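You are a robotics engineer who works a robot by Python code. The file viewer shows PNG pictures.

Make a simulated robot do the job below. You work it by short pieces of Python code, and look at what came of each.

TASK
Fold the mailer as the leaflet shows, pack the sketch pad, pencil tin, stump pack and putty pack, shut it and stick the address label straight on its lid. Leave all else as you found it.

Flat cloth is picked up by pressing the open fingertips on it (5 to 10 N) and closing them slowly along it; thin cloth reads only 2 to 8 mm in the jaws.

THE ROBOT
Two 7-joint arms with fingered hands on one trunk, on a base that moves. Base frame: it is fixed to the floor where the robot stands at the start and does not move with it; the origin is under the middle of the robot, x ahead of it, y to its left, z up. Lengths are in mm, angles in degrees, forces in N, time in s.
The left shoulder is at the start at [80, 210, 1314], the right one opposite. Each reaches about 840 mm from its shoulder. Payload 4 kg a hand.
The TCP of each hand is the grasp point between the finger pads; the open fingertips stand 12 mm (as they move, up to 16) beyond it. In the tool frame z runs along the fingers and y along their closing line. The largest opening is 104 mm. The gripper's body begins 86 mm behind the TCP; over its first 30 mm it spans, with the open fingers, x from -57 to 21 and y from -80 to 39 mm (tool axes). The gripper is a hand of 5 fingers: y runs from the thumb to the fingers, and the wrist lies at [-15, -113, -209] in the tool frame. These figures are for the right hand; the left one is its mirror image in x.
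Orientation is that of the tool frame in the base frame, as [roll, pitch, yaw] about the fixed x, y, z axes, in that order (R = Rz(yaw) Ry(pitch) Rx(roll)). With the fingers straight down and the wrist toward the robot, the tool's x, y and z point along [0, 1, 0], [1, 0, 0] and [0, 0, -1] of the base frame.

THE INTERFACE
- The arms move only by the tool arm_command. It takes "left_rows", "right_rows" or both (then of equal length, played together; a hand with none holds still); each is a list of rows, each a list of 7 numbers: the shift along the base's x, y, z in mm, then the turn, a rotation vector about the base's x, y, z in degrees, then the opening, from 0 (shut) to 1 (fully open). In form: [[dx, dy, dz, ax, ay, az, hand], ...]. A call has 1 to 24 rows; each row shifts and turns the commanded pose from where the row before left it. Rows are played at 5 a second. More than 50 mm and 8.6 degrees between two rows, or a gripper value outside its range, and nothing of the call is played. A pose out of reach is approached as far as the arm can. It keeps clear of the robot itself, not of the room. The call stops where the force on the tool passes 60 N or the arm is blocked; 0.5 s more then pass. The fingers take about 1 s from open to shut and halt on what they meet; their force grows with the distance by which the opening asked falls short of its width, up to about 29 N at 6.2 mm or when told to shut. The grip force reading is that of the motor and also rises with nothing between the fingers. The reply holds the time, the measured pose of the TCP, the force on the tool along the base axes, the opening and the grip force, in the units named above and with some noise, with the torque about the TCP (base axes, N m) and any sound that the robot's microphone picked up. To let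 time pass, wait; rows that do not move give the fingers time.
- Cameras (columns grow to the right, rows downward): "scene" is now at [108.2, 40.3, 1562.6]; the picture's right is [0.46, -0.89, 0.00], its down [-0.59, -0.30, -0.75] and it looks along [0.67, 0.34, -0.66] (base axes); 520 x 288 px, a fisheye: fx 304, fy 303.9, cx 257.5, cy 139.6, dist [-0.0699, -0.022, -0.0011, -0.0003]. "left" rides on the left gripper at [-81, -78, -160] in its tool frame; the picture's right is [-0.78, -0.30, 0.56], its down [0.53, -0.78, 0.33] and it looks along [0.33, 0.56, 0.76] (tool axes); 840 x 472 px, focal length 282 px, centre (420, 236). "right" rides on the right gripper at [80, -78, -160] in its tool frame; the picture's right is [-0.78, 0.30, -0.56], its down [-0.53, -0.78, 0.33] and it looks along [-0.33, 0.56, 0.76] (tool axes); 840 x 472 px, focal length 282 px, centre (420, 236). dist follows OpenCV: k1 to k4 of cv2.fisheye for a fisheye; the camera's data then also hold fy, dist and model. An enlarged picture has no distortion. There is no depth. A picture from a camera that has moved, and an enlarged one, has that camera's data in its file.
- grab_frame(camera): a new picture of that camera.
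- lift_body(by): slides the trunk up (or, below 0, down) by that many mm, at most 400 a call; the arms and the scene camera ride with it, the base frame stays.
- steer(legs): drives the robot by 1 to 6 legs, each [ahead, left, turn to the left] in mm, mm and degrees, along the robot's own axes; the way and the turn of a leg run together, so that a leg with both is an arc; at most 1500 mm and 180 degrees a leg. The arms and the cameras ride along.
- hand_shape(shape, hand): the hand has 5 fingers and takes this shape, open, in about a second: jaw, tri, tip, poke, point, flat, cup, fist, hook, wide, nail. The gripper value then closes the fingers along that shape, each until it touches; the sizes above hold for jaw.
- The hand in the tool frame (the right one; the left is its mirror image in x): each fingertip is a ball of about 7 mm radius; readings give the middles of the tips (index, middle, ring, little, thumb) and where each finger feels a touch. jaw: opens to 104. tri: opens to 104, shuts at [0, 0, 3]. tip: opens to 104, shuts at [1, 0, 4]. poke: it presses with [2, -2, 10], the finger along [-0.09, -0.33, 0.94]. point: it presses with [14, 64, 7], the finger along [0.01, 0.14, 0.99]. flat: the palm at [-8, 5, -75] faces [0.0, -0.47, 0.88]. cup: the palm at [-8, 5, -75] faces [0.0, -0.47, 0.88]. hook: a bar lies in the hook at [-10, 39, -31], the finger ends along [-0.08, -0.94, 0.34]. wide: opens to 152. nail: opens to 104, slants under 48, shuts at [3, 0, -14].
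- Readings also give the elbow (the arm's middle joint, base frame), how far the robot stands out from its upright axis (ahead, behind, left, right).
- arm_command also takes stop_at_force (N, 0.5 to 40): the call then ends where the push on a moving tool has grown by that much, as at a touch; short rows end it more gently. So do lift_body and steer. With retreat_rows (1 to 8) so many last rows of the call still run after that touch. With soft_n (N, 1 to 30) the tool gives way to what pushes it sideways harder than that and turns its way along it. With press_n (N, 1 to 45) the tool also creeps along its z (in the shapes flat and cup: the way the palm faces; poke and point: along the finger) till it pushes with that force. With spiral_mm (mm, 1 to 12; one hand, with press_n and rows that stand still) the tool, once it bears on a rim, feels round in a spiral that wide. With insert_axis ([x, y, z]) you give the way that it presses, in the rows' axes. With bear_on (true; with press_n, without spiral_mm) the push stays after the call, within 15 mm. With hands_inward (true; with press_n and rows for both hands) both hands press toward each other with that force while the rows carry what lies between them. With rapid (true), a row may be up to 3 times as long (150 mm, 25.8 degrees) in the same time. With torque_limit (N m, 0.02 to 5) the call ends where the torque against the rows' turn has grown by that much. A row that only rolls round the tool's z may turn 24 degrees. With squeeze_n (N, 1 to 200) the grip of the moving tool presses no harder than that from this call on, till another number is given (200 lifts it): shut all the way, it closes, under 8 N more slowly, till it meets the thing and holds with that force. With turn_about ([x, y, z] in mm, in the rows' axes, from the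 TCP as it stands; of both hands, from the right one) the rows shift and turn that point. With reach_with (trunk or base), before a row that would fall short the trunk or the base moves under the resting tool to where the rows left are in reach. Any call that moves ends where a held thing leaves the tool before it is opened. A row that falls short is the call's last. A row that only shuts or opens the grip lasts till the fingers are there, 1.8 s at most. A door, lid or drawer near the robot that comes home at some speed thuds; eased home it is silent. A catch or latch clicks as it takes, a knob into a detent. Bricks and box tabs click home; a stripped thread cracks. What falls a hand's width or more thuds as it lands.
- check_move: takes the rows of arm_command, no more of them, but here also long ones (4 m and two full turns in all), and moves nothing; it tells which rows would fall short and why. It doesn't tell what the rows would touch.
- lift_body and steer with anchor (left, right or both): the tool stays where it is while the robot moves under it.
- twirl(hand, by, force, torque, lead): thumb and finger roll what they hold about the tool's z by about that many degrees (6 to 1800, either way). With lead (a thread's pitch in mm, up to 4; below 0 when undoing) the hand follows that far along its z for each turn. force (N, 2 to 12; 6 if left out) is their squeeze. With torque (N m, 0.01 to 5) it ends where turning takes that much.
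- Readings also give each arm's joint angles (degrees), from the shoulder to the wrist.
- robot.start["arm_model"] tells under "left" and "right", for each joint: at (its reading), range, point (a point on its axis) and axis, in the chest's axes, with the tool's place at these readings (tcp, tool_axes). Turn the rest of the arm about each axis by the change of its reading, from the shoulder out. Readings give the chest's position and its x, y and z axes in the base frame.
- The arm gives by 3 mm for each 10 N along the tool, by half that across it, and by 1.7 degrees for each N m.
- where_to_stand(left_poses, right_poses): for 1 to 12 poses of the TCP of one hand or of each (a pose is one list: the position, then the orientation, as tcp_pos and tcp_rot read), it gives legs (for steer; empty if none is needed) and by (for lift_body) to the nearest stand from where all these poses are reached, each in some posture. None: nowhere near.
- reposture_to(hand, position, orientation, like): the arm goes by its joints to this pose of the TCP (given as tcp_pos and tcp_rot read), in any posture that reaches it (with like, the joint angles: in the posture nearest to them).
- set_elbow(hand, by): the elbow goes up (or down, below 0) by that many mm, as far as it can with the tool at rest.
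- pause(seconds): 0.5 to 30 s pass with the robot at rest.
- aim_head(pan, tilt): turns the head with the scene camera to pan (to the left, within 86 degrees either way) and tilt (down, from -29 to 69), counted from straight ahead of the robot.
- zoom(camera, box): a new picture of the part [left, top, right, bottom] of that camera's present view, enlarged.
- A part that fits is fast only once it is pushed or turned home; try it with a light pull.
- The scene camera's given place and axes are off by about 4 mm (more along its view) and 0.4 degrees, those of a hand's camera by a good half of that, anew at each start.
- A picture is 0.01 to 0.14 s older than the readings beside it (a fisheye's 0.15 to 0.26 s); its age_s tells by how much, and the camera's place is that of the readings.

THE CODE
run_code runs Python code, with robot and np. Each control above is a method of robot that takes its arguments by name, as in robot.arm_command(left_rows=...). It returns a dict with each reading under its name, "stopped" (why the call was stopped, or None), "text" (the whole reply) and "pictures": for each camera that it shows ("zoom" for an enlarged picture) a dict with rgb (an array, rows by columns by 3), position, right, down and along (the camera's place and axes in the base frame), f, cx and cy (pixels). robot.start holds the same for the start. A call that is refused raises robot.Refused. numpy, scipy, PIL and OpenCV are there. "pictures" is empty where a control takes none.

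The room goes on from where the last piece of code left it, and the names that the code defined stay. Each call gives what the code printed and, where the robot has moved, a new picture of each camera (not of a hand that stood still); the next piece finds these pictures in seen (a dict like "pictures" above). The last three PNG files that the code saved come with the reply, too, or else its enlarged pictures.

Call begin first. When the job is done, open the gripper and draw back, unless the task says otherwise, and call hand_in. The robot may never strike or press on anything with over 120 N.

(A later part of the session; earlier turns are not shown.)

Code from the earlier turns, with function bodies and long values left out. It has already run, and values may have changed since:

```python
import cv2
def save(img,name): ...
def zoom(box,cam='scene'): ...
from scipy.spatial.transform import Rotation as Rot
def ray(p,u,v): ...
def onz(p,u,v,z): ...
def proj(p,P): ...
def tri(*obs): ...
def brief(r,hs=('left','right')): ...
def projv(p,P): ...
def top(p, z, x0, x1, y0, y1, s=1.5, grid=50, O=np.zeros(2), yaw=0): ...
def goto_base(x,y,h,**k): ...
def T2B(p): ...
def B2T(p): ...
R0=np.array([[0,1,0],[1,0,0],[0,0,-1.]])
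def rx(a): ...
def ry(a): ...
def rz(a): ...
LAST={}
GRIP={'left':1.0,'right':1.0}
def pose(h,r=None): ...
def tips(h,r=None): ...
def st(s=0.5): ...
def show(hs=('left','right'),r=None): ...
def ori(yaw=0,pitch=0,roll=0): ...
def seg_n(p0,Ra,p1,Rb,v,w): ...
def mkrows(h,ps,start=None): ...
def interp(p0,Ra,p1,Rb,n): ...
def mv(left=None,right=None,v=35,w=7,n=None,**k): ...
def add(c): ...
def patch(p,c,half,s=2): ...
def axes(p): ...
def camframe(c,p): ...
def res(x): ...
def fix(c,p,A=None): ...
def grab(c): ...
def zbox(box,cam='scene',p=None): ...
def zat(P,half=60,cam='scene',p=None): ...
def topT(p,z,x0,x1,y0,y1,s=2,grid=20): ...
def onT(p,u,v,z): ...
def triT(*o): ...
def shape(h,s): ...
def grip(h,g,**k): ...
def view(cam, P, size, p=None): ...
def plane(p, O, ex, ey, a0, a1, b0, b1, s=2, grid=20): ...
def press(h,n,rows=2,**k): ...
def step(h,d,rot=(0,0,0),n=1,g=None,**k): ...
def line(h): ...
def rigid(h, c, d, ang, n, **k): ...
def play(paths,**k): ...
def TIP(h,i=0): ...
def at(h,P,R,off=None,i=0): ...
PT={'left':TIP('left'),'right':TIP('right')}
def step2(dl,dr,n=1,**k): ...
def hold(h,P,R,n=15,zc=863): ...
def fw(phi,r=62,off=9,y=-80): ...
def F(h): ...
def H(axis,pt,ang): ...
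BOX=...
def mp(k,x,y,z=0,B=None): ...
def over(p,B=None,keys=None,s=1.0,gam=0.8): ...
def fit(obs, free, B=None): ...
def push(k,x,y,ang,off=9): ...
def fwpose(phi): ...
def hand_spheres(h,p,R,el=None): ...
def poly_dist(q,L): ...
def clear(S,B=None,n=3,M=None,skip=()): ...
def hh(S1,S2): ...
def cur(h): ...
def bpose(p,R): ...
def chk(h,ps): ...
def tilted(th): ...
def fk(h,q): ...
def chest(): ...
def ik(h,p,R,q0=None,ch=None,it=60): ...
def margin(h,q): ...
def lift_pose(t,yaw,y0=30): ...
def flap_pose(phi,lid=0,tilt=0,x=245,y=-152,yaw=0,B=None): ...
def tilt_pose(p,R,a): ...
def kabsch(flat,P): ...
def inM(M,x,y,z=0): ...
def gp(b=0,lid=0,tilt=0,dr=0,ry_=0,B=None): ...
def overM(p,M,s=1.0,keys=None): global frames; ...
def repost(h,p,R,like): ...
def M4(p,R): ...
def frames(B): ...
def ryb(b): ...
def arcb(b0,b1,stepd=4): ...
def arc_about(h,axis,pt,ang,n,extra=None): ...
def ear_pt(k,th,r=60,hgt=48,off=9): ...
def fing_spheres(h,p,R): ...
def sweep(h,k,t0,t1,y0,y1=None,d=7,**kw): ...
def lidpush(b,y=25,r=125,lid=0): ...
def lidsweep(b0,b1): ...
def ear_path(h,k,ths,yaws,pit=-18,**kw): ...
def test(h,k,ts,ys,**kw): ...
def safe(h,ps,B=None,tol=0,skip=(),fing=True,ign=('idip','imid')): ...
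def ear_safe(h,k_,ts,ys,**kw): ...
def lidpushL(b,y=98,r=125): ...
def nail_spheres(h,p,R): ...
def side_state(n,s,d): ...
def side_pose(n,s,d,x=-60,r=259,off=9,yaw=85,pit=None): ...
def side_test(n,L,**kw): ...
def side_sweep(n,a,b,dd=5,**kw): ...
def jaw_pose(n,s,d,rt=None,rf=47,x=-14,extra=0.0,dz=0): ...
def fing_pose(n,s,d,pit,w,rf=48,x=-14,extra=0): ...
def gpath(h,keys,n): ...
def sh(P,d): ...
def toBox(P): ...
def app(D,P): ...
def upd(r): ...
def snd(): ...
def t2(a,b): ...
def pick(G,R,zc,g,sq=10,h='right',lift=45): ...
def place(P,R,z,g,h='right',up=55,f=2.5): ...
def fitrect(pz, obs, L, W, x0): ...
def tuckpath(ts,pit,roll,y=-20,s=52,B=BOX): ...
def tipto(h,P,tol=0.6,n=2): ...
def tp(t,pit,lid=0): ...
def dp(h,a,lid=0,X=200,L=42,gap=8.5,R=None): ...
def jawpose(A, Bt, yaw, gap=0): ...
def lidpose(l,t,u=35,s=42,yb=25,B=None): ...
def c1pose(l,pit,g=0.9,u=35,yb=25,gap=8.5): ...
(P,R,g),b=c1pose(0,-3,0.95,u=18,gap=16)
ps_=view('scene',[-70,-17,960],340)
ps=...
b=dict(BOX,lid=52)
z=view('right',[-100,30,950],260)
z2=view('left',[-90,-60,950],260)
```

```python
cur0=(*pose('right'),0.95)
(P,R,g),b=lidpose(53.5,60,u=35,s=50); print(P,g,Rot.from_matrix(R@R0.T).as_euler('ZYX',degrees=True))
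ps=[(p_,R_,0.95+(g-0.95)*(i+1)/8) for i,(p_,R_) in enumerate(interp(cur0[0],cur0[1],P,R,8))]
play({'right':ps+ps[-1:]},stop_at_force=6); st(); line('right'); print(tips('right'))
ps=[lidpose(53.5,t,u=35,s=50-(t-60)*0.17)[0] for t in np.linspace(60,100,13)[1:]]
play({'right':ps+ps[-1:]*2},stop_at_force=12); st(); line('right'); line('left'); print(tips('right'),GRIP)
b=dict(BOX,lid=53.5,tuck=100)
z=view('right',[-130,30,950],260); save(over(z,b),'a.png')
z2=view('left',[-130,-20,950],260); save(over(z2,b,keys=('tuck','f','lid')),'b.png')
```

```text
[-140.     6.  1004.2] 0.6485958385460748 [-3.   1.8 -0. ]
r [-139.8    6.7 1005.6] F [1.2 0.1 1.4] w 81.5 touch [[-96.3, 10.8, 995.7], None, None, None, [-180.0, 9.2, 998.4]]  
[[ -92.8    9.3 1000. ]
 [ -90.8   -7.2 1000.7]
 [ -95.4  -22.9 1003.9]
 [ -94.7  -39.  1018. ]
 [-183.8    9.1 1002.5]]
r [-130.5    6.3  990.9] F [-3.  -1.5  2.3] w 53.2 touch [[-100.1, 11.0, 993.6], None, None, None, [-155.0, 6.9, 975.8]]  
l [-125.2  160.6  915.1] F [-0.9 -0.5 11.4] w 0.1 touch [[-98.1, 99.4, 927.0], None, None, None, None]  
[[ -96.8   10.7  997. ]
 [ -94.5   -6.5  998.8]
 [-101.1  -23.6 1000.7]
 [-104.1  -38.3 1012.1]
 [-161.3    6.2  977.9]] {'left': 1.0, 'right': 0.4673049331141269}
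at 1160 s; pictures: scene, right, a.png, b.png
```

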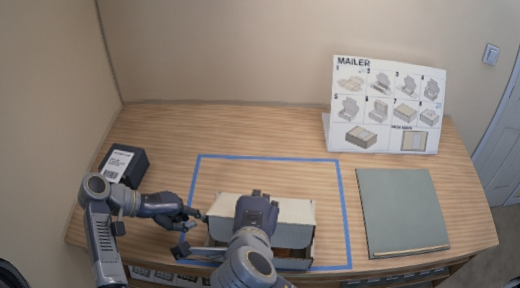

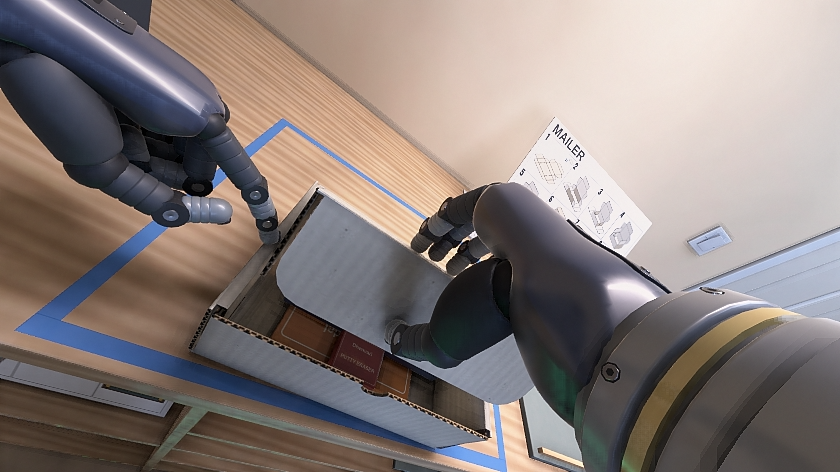

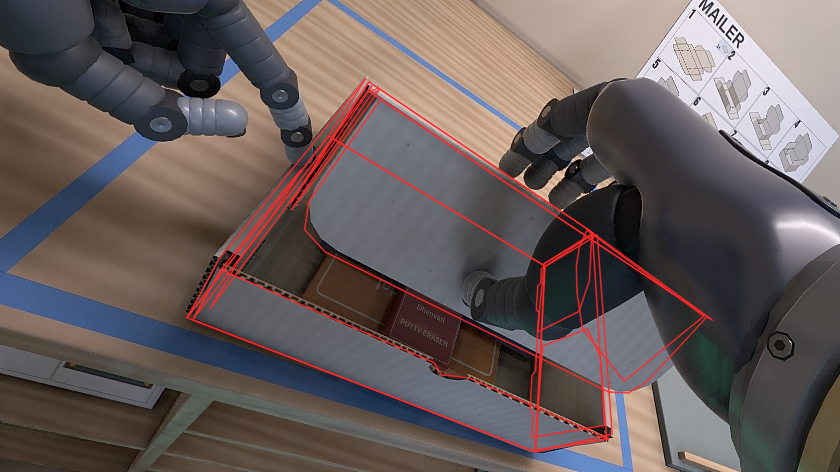

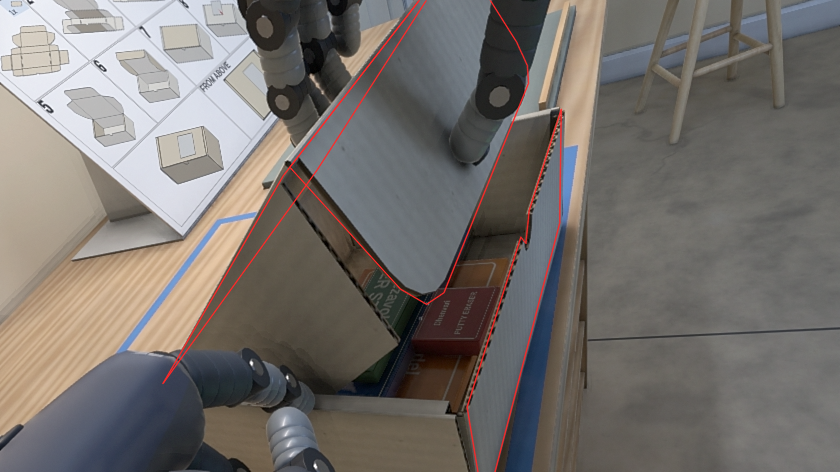

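```python
def hinge_rot(da,n,**kw):
    M=frames(BOX)['b']; pt=(M@np.array([151,0,0,1.]))[:3]; ax=M[:3,:3]@np.array([0,-1,0.])
    p,R=pose('right'); ps=[]
    for a in np.linspace(0,da,n+1)[1:]:
        Hh=H(ax,pt,a); ps.append(((Hh@np.append(p,1))[:3],Hh[:3,:3]@R))
    return play({'right':ps+ps[-1:]},**kw)
hinge_rot(8.5,6,stop_at_force=4); st(); line('right'); line('left')
b=dict(BOX,lid=62,tuck=100)
z=view('right',[-160,0,925],260); save(z['rgb'],'a.png')
z2=view('left',[-160,0,925],160); save(over(z2,b,keys=('tuck','f')),'b.png')
```

```text
r [-138.8    6.5  972.2] F [-1.   1.1  1.5] w 48.6 touch [[-110.5, 11.3, 978.7], [-110.7, -5.6, 978.7], None, None, [-158.3, 7.5, 954.0]]  
l [-125.3  160.6  915. ] F [ 0.2  0.8 11.2] w 96.0 touch [[-96.9, 99.8, 926.8], None, None, None, None]
at 1163 s; pictures: scene, right, left, a.png, b.png
```

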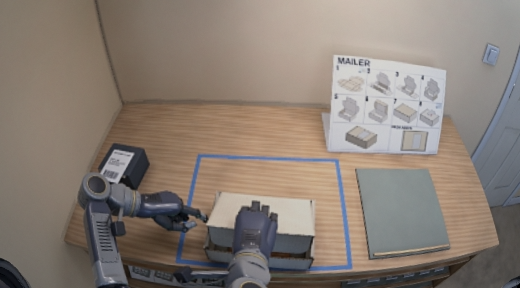

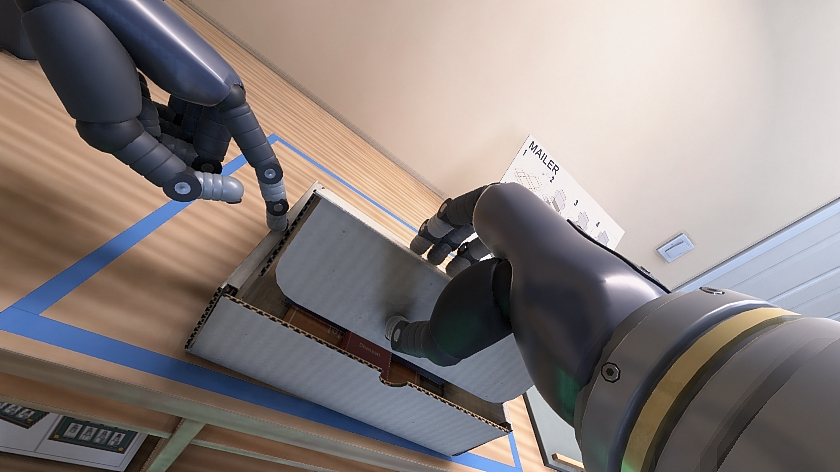

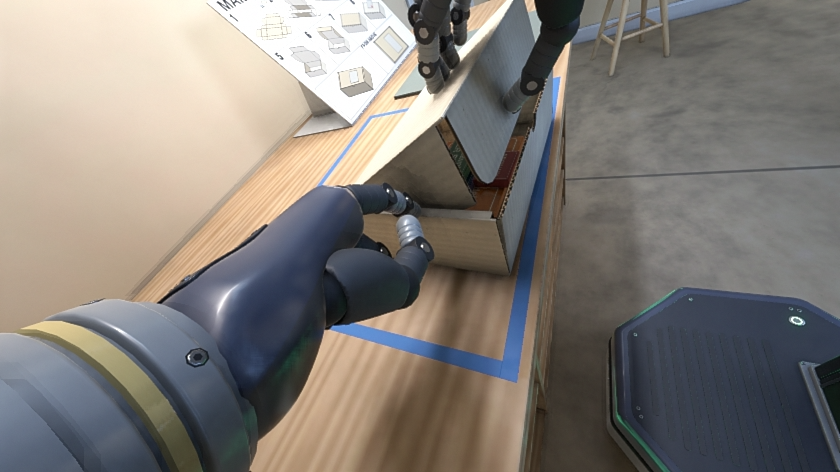

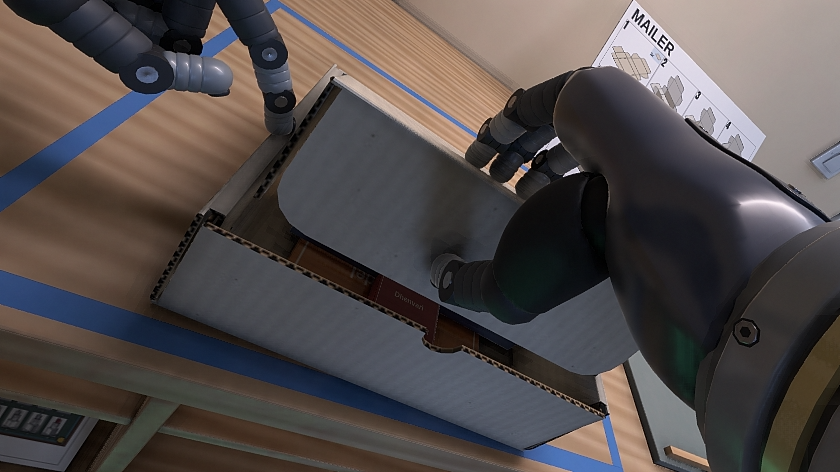

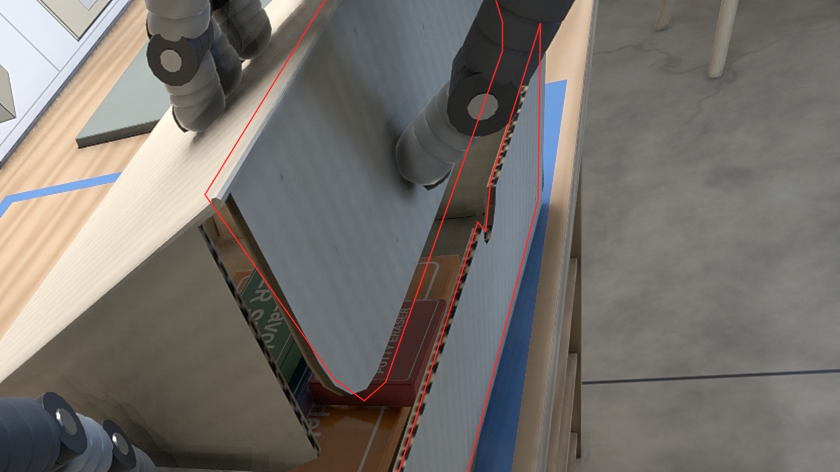

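```python
print(tips('right')[4])
hinge_rot(7.5,6,stop_at_force=5); st(); line('right'); line('left'); print(tips('right'))
b=dict(BOX,lid=70,tuck=105)
z=view('right',[-160,0,925],260); save(z['rgb'],'a.png')
z2=view('left',[-160,0,925],160); save(over(z2,b,keys=('tuck','f')),'b.png')
```

```text
[-164.7    7.3  955.1]
r [-145.8    5.4  953.9] F [-1.9  1.5  1.9] w 48.9 touch [[-118.8, 10.4, 962.7], None, [-123.9, -23.0, 964.6], None, [-164.3, 6.7, 933.3]]  
l [-125.3  160.5  914.6] F [ 0.9  0.9 11.3] w 96.0 touch [[-96.9, 99.6, 926.3], None, None, None, None]  
[[-116.2   10.4  968.2]
 [-116.5   -6.6  968.7]
 [-122.5  -23.7  970.3]
 [-130.4  -38.5  981.5]
 [-170.6    6.1  933.3]]
at 1166 s; pictures: scene, right, a.png, b.png
```

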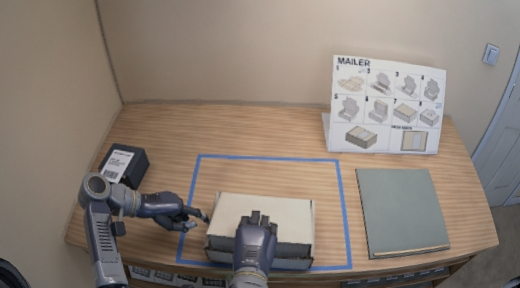

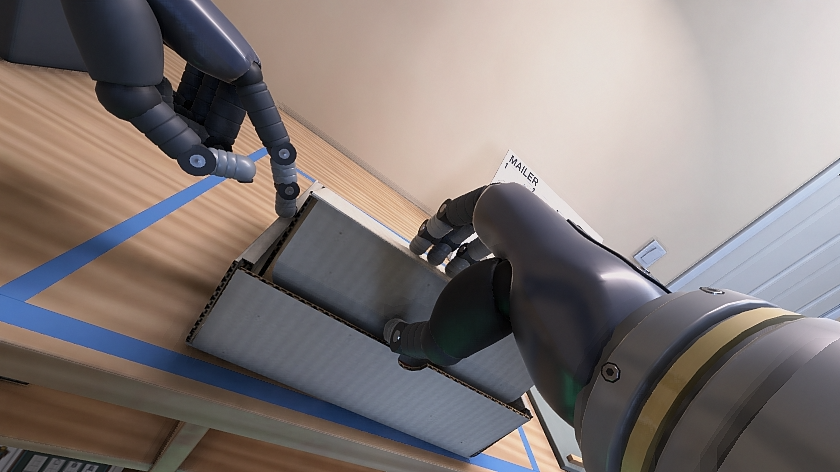

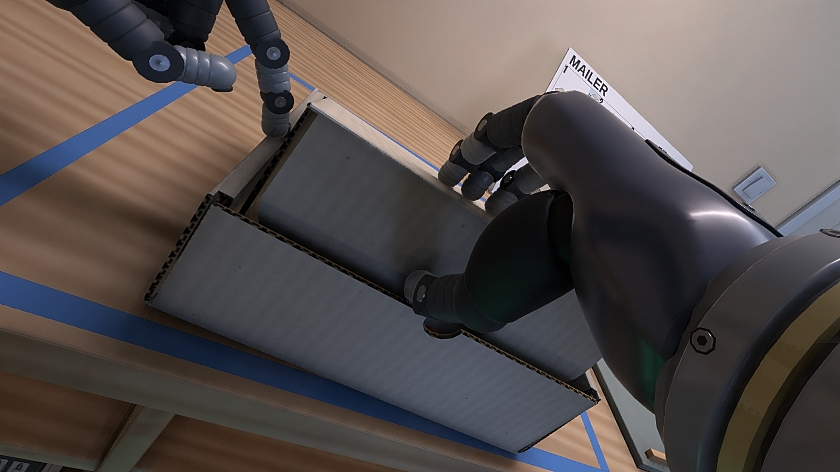

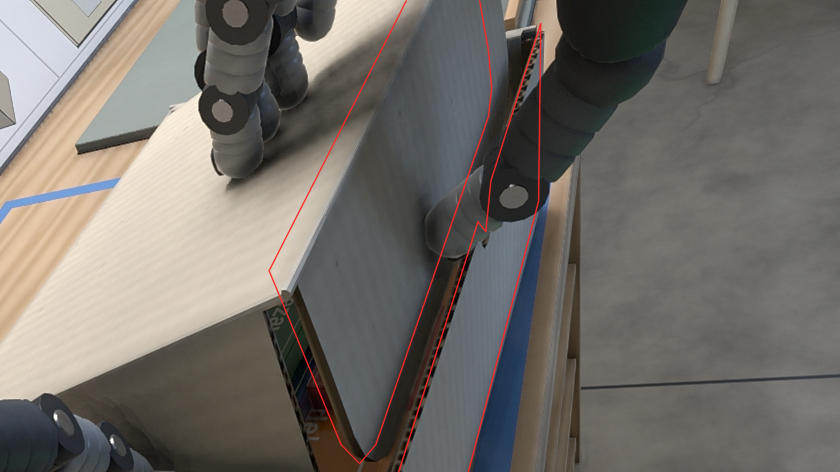

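```python
p0,Rr=pose('right'); g0=GRIP['right']; off0=np.array([0,7+52*g0,3.7]); A=p0+Rr@off0
pit0=Rot.from_matrix(Rr@R0.T).as_euler('ZYX',degrees=True)[1]; print(A,pit0)
ps=[]
for f,pit,g in [(0.1,pit0+3,g0+0.02),(0.2,pit0+6,g0+0.05),(0.3,pit0+9,g0+0.1),(0.4,pit0+12,g0+0.16),(0.5,pit0+14,g0+0.22),(0.7,pit0+16,g0+0.28),(0.9,pit0+18,g0+0.34),(1,pit0+19,g0+0.4)]:
    R=ori(-3,pit,0); ps.append((A+np.array([0,0,-2*f])-R@np.array([0,7+52*g,3.7]),R,g))
play({'right':ps+ps[-1:]},stop_at_force=8); st(); line('right'); print(tips('right'))
z2=view('left',[-160,0,925],160); save(z2['rgb'],'a.png')
hinge_rot(0.01,1)
step('right',[-7,0,-22],n=8,stop_at_force=7); st(); line('right'); line('left'); print(tips('right'))
z2=view('left',[-150,0,925],200); save(z2['rgb'],'b.png')
```

```text
[-118.     4.1  968.5] -34.39999999999999
r [-168.4    8.7  955.8] F [1.8 0.5 2.5] w 91.1 touch [[-117.3, 11.2, 961.9], [-118.6, -5.6, 960.0], None, None, None]  
[[-116.3   11.6  966. ]
 [-117.3   -5.   966.8]
 [-119.2  -22.5  970. ]
 [-125.1  -35.6  984.6]
 [-219.2   11.9  937.6]]
r [-175.1    8.5  935.7] F [ 0.2 -0.6  2.2] w 91.5 touch [[-124.2, 12.4, 939.6], [-121.7, -1.8, 939.0], None, None, None]  
l [-125.8  159.4  914.1] F [-1.   0.2 11.9] w 95.8 touch [[-98.0, 98.0, 925.8], None, None, None, None]  
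[[-122.9   11.8  946.1]
 [-125.3   -4.9  946.3]
 [-125.9  -22.7  949.9]
 [-131.7  -35.8  964.5]
 [-226.    11.6  917.6]]
at 1172 s; pictures: scene, right, a.png, b.png
```

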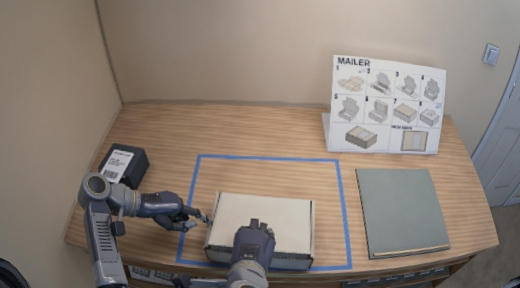

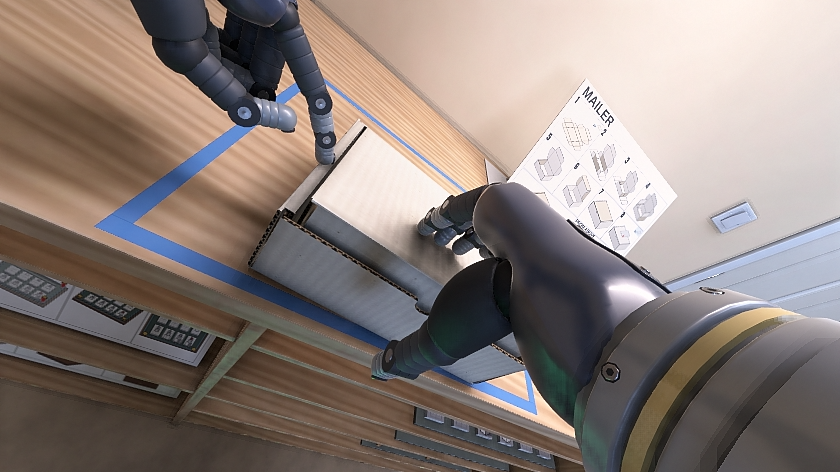

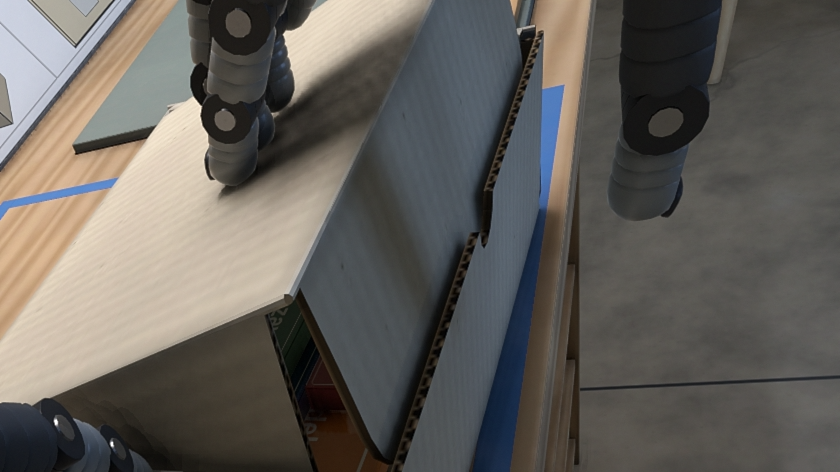

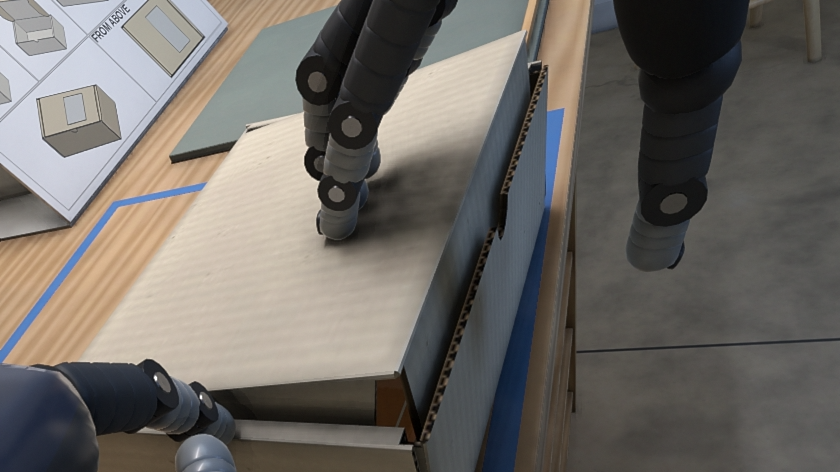

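```python
step('right',[-1,0,-22],n=14,stop_at_force=6); st(); line('right'); line('left'); print(tips('right'))
z2=view('left',[-130,0,925],240); save(z2['rgb'],'b.png')
z=view('right',[-120,20,925],260); save(z['rgb'],'a.png')
```

```text
r [-176.8    7.3  920. ] F [-0.6 -0.7  1.3] w 91.7 touch [None, [-122.2, -4.7, 923.4], None, None, None]  
l [-125.1  159.3  912.8] F [ 0.2  0.5 12.3] w 95.8 touch [[-96.9, 97.7, 924.3], None, None, None, None]  
[[-124.6   10.2  930.6]
 [-127.1   -6.4  930.7]
 [-127.9  -24.3  934.1]
 [-133.8  -37.4  948.6]
 [-227.6   10.9  901.7]]
at 1175 s; pictures: scene, right, b.png, a.png
```

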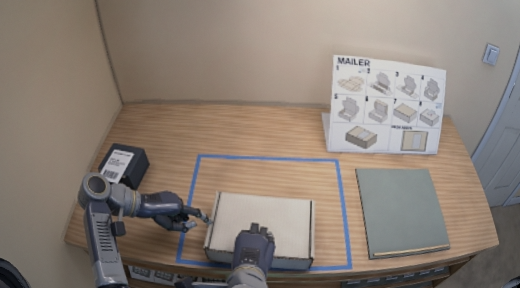

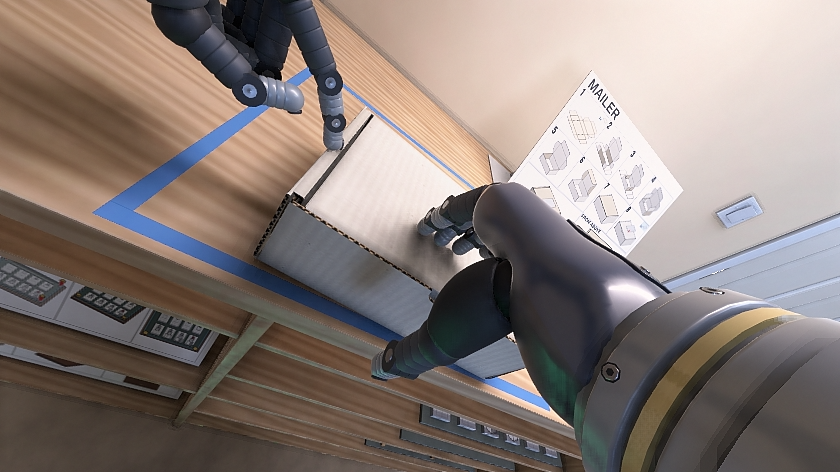

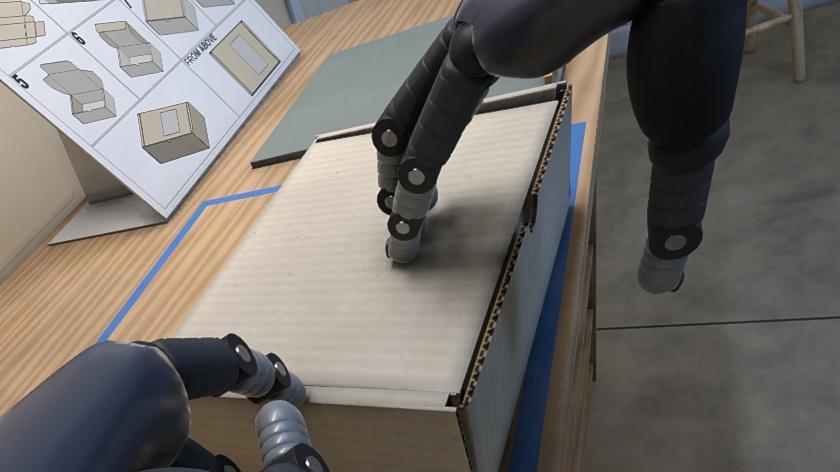

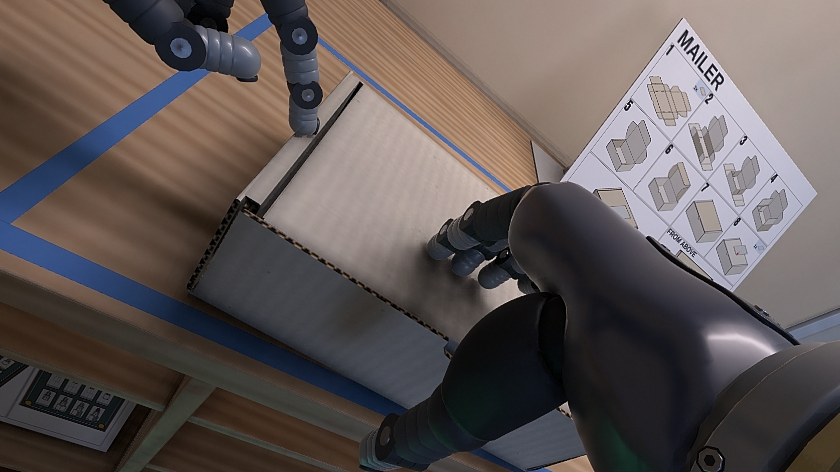

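```python
r=step('right',[0,0,-7],n=7,stop_at_force=5); st(); line('right'); print(tips('right')[:2]); print([l for l in r['text'].split('\n') if 'short' in l or 'reach' in l])
step('right',[3,0,14],n=6); st(1.0); line('right')
step('right',[10,0,30],n=4); st(2.0); line('left')
z2=view('left',[-130,0,925],240); save(z2['rgb'],'b.png')
z=view('right',[-120,20,925],260); save(z['rgb'],'a.png')
```

```text
r [-176.7    8.3  919.2] F [-0.2 -0.7  3. ] w 91.5 touch [None, [-122.7, -3.5, 923.0], None, None, None]  
[[-124.6   11.8  929.5]
 [-125.5   -5.4  929.6]]
[]
r [-172.7    8.7  931.5] F [-0.1 -0.9 -1. ] w 91.3 touch None  
l [-125.   159.5  912.9] F [ 0.2 -0.7 12.6] w 0.0 touch [[-97.8, 98.0, 924.8], None, None, None, None]
at 1183 s; pictures: scene, right, left, b.png, a.png
```

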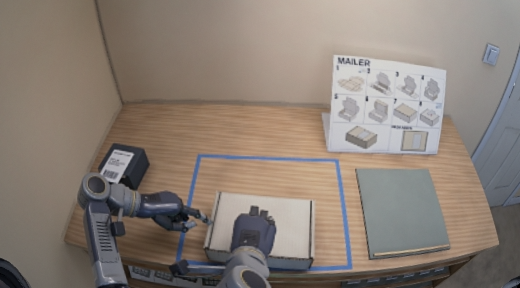

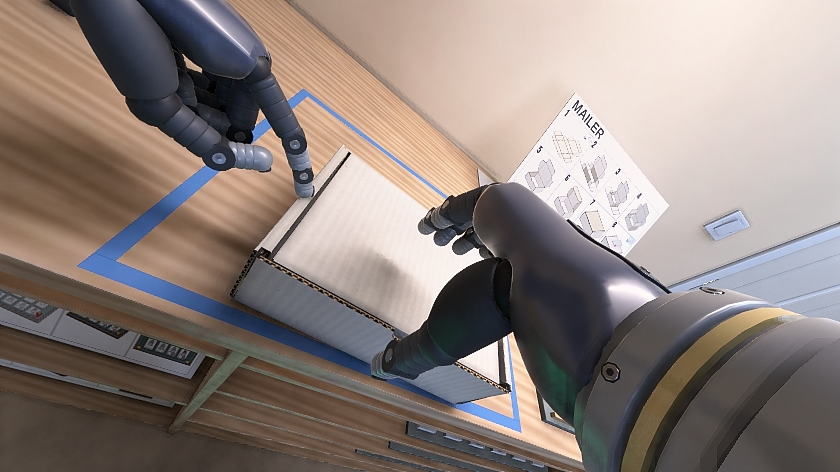

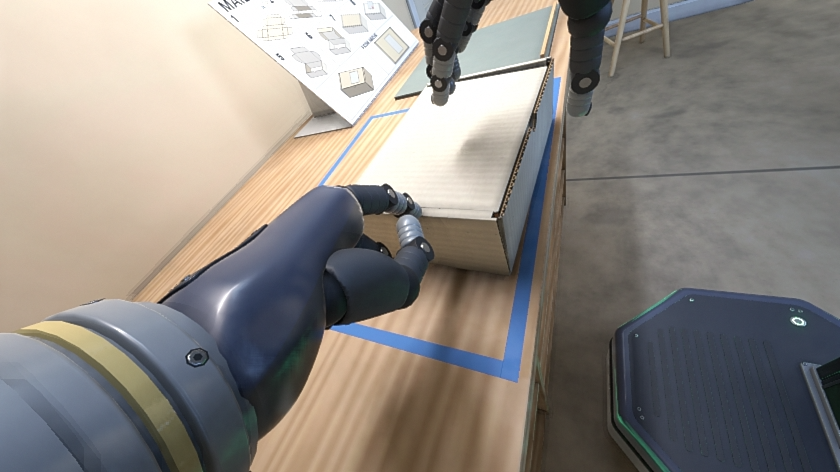

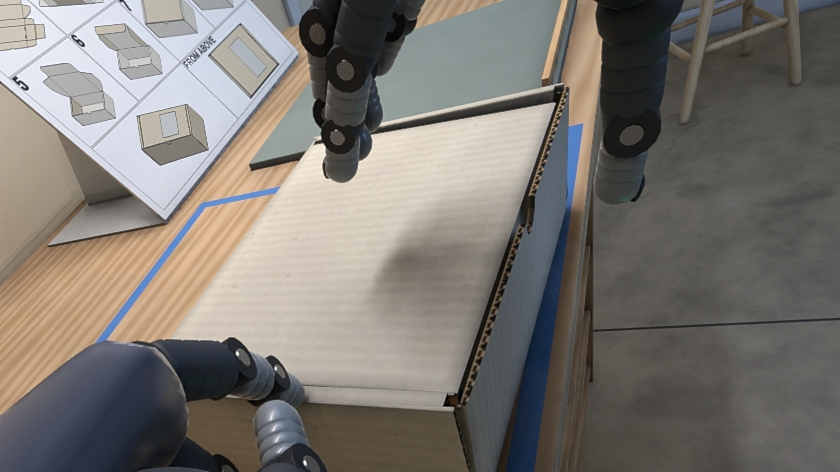

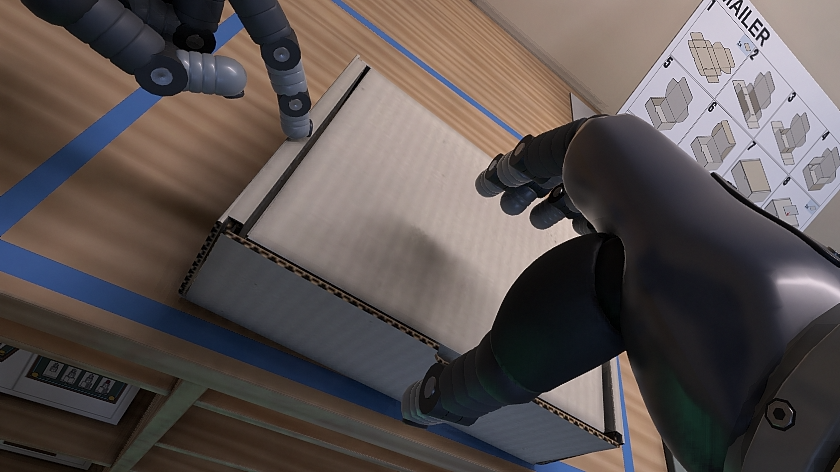

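```python
BOX.update(lid=90.5,tuck=88,dl=90,dr=90)
press('left',1.5,rows=3,insert_axis=[0,0,-1]); line('left')
step('left',[0,0,16],n=5); line('left')
mv(left=at('left',[-110,190,1010],ori(-30,-5,-17),PT['left']),right=([-130,-150,1010],ori(10,-15,0)),v=20)
mv(right=([-110,-330,1000],ori(30,-15,0)),v=30)
st(); show()
ps_=view('scene',[-90,-20,900],340); save(over(ps_,s=1.8,keys=('lid','f','sl','sr','pl','pr')),'a.png')
z=view('right',[-90,-100,900],280); save(z['rgb'],'b.png')
z2=view('left',[60,390,910],220); save(z2['rgb'],'c.png')
```

```text
l [-124.9  158.4  917.7] F [ 1.3 -1.3  5.3] w 95.8 touch [[-96.5, 99.5, 926.5], None, None, None, None]  
l [-126.9  160.4  929.6] F [-0.4  0.7  0.4] w 0.1 touch None  
t=1190.0 stop=None {}
  left p [-159.7  231.8  999.4] ypr [-30.1  -5.1 -17.1] F [-0.3  0.7  0.3] w 0.1 gf 0.0 el [-418.4  206.9 1007.8]
  right p [-109.4 -330.  1003.3] ypr [ 30.  -15.4   0.1] F [-0.3 -0.6  0.8] w 91.1 gf 0.1 el [-418.3 -248.3 1008.4]
at 1190 s; pictures: scene, right, left, a.png, b.png, c.png
```

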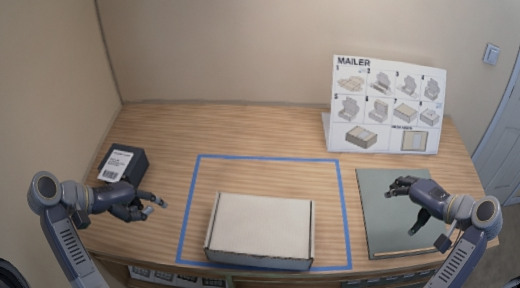

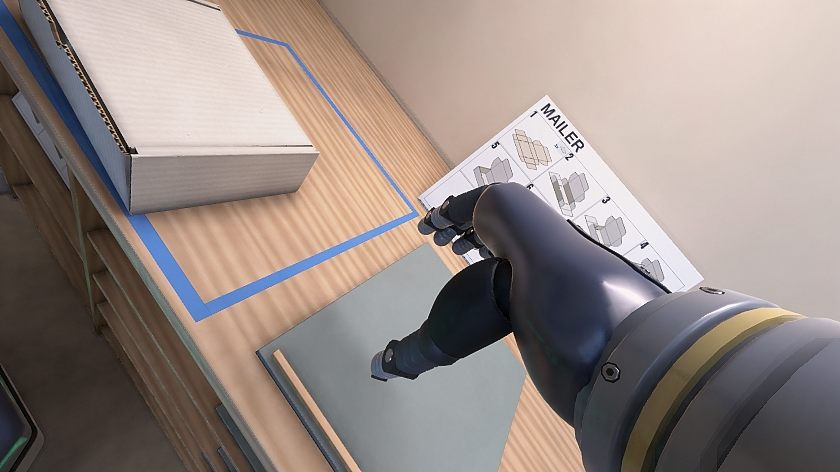

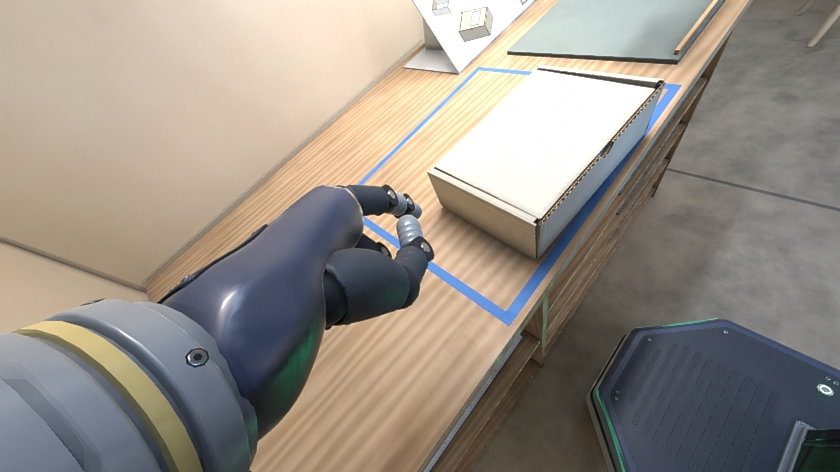

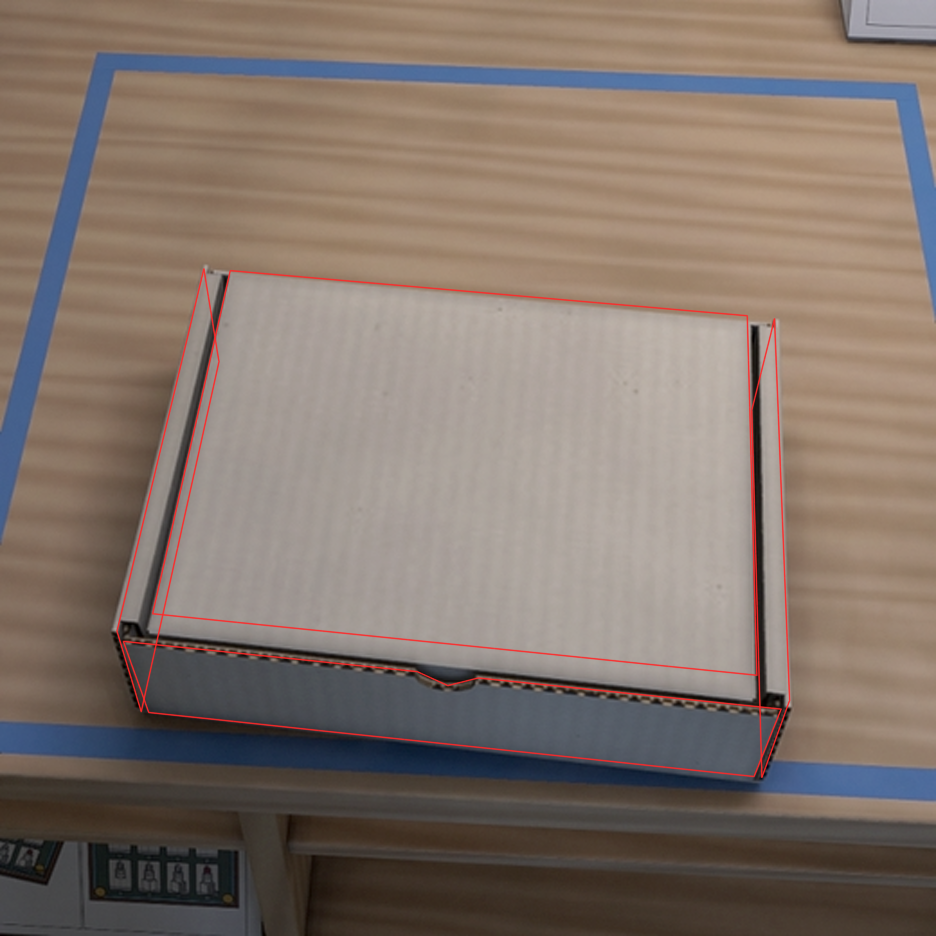

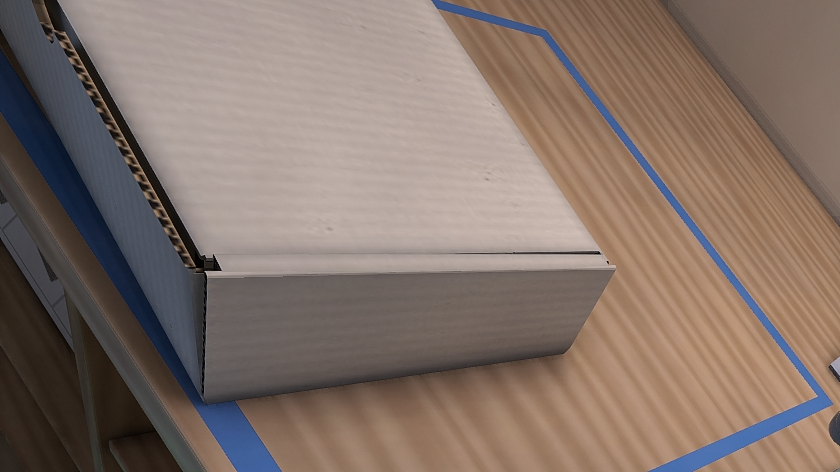

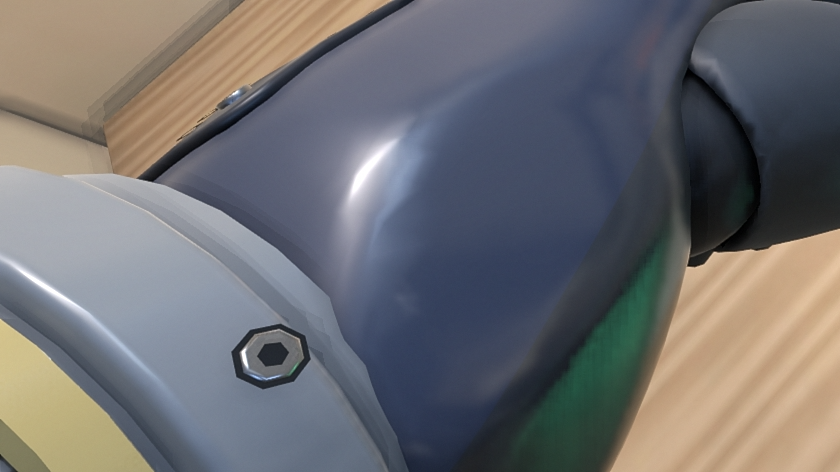

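```python
mv(left=at('left',[-60,290,1000],ori(0,-10,-45),PT['left']),right=([-20,-400,1000],ori(-10,-10,0)),v=30)
st(); show()
pl=grab('left'); save(pl['rgb'],'a.png')
upd(robot.aim_head(pan=35,tilt=35)); st(1.0)
sA=view('scene',[60,390,915],200); save(sA['rgb'],'b.png')
upd(robot.aim_head(pan=-25,tilt=28)); st(1.0)
p=grab('scene'); save(p['rgb'],'c.png')
```

```text
t=1192.3 stop=None {}
  left p [-119.   302.3  981.9] ypr [ -0.   -9.9 -45.1] F [0.2 0.7 0.1] w 0.1 gf 0.1 el [-410.2  217.8 1012.7]
  right p [ -20.4 -395.7  998.5] ypr [-10. -10.   0.] F [-0.5 -0.3 -0.1] w 91.1 gf 0.0 el [-380.3 -247.2 1018.5]
at 1197 s; pictures: scene, right, left, a.png, b.png, c.png
```

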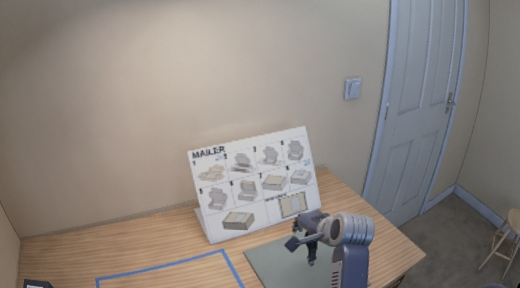

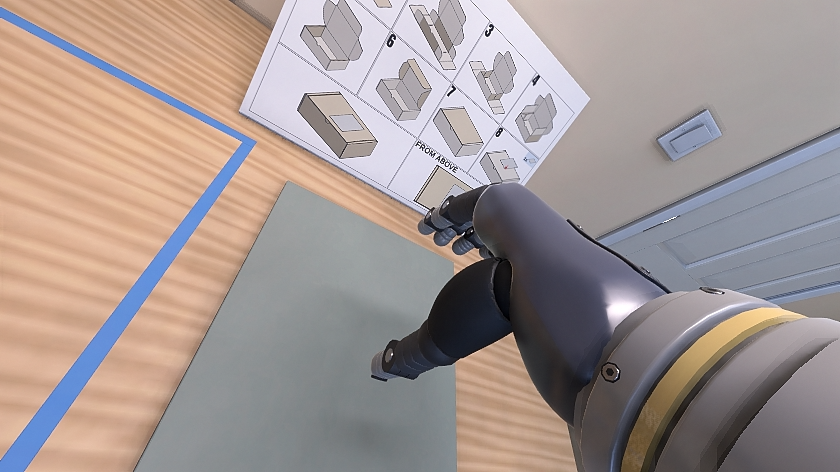

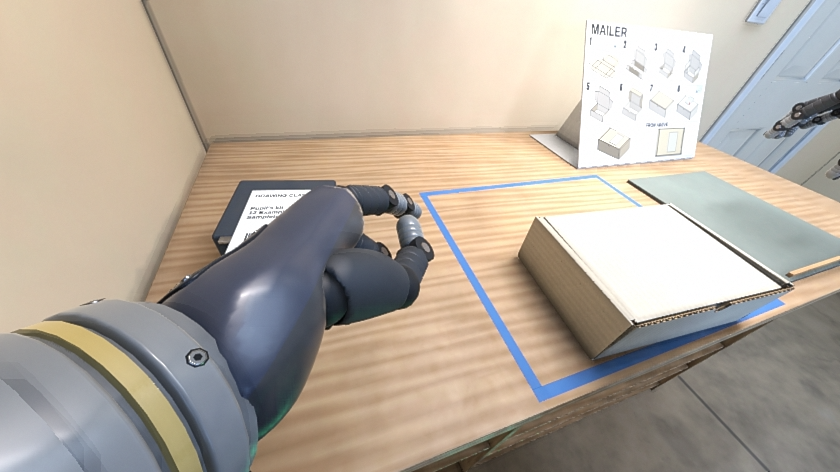

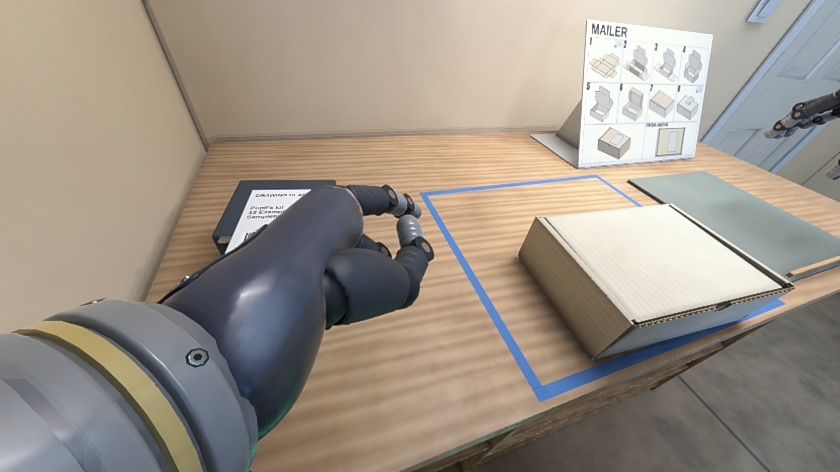

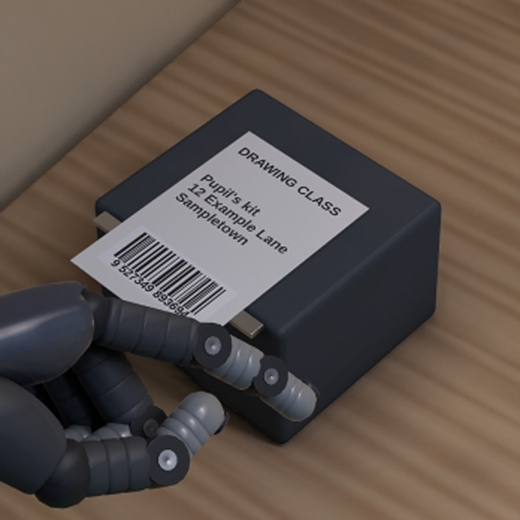

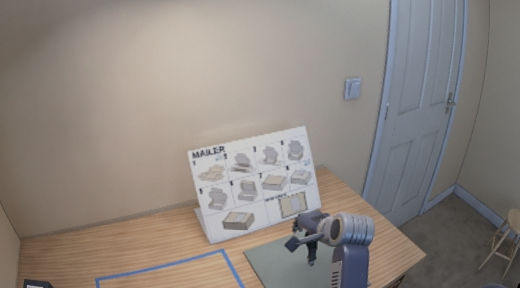

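```python
mv(left=at('left',[-80,250,1000],ori(0,0,-65),PT['left']),right=([50,-500,930],ori(0,0,0)),v=30)
st(1.0); show()
p=grab('right'); save(p['rgb'],'a.png')
lA=view('left',[60,390,915],170); save(lA['rgb'],'c.png')
```

```text
t=1199.9 stop=None {}
  left p [-143.   253.1  987.5] ypr [ -0.   -0.  -64.8] F [0.  0.7 0.3] w 0.1 gf 0.1 el [-421.5  203.6 1008.4]
  right p [  52.4 -502.7  928.3] ypr [0.1 0.3 0.1] F [ 0.1 -0.3 -0.1] w 91.1 gf 0.0 el [-285.3 -321.9 1086. ]
at 1200 s; pictures: scene, right, left, a.png, c.png
```

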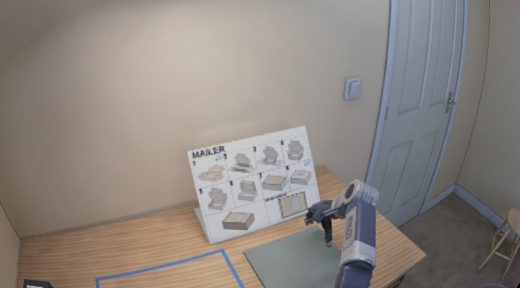

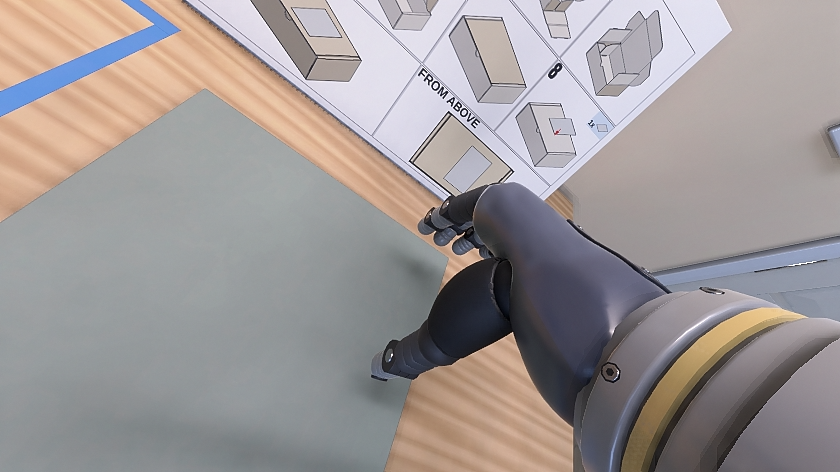

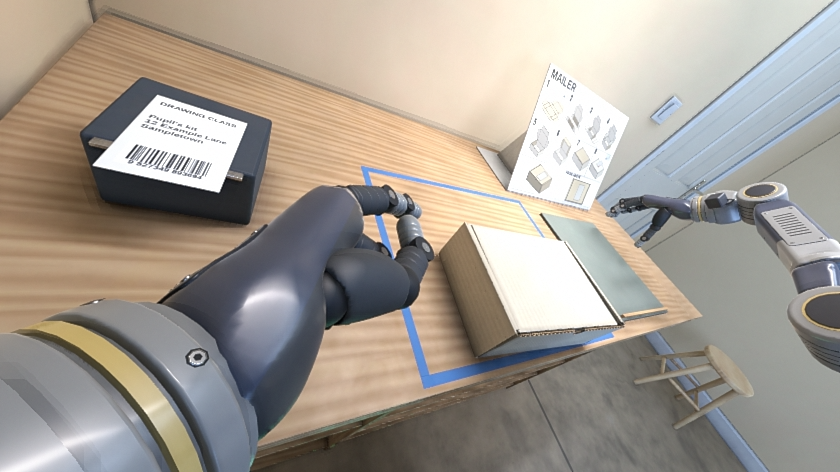

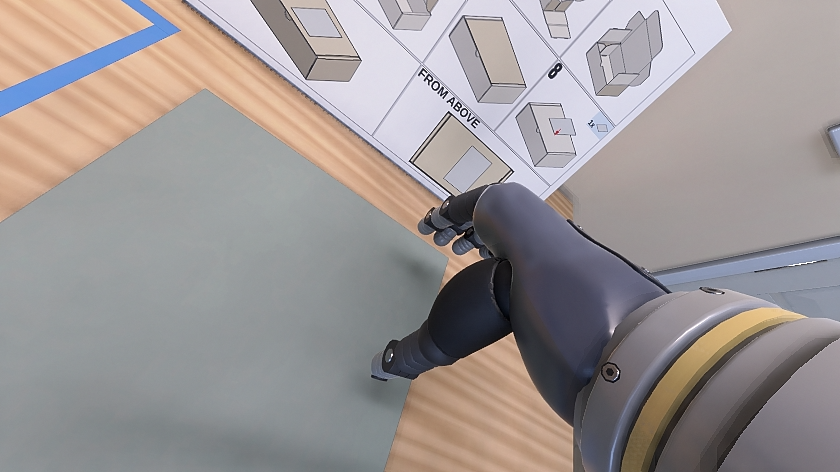

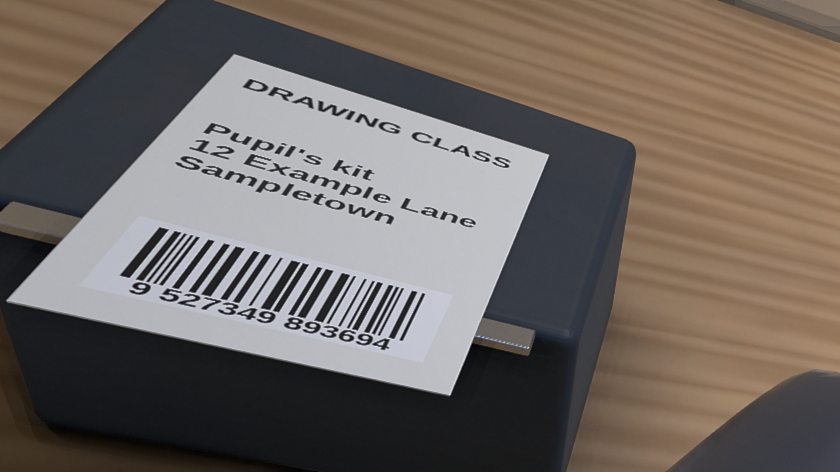

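```python
mv(right=([20,-545,925],ori(0,0,0)),v=25); grip('right',0.3)
upd(robot.aim_head(pan=35,tilt=35)); st(1.0)
sA=view('scene',[60,390,915],170); save(cv2.resize(sA['rgb'],None,fx=1.5,fy=1.5,interpolation=cv2.INTER_CUBIC),'a.png')
p=grab('right'); save(p['rgb'],'b.png')
```

```text
at 1206 s; pictures: scene, right, a.png, b.png
```

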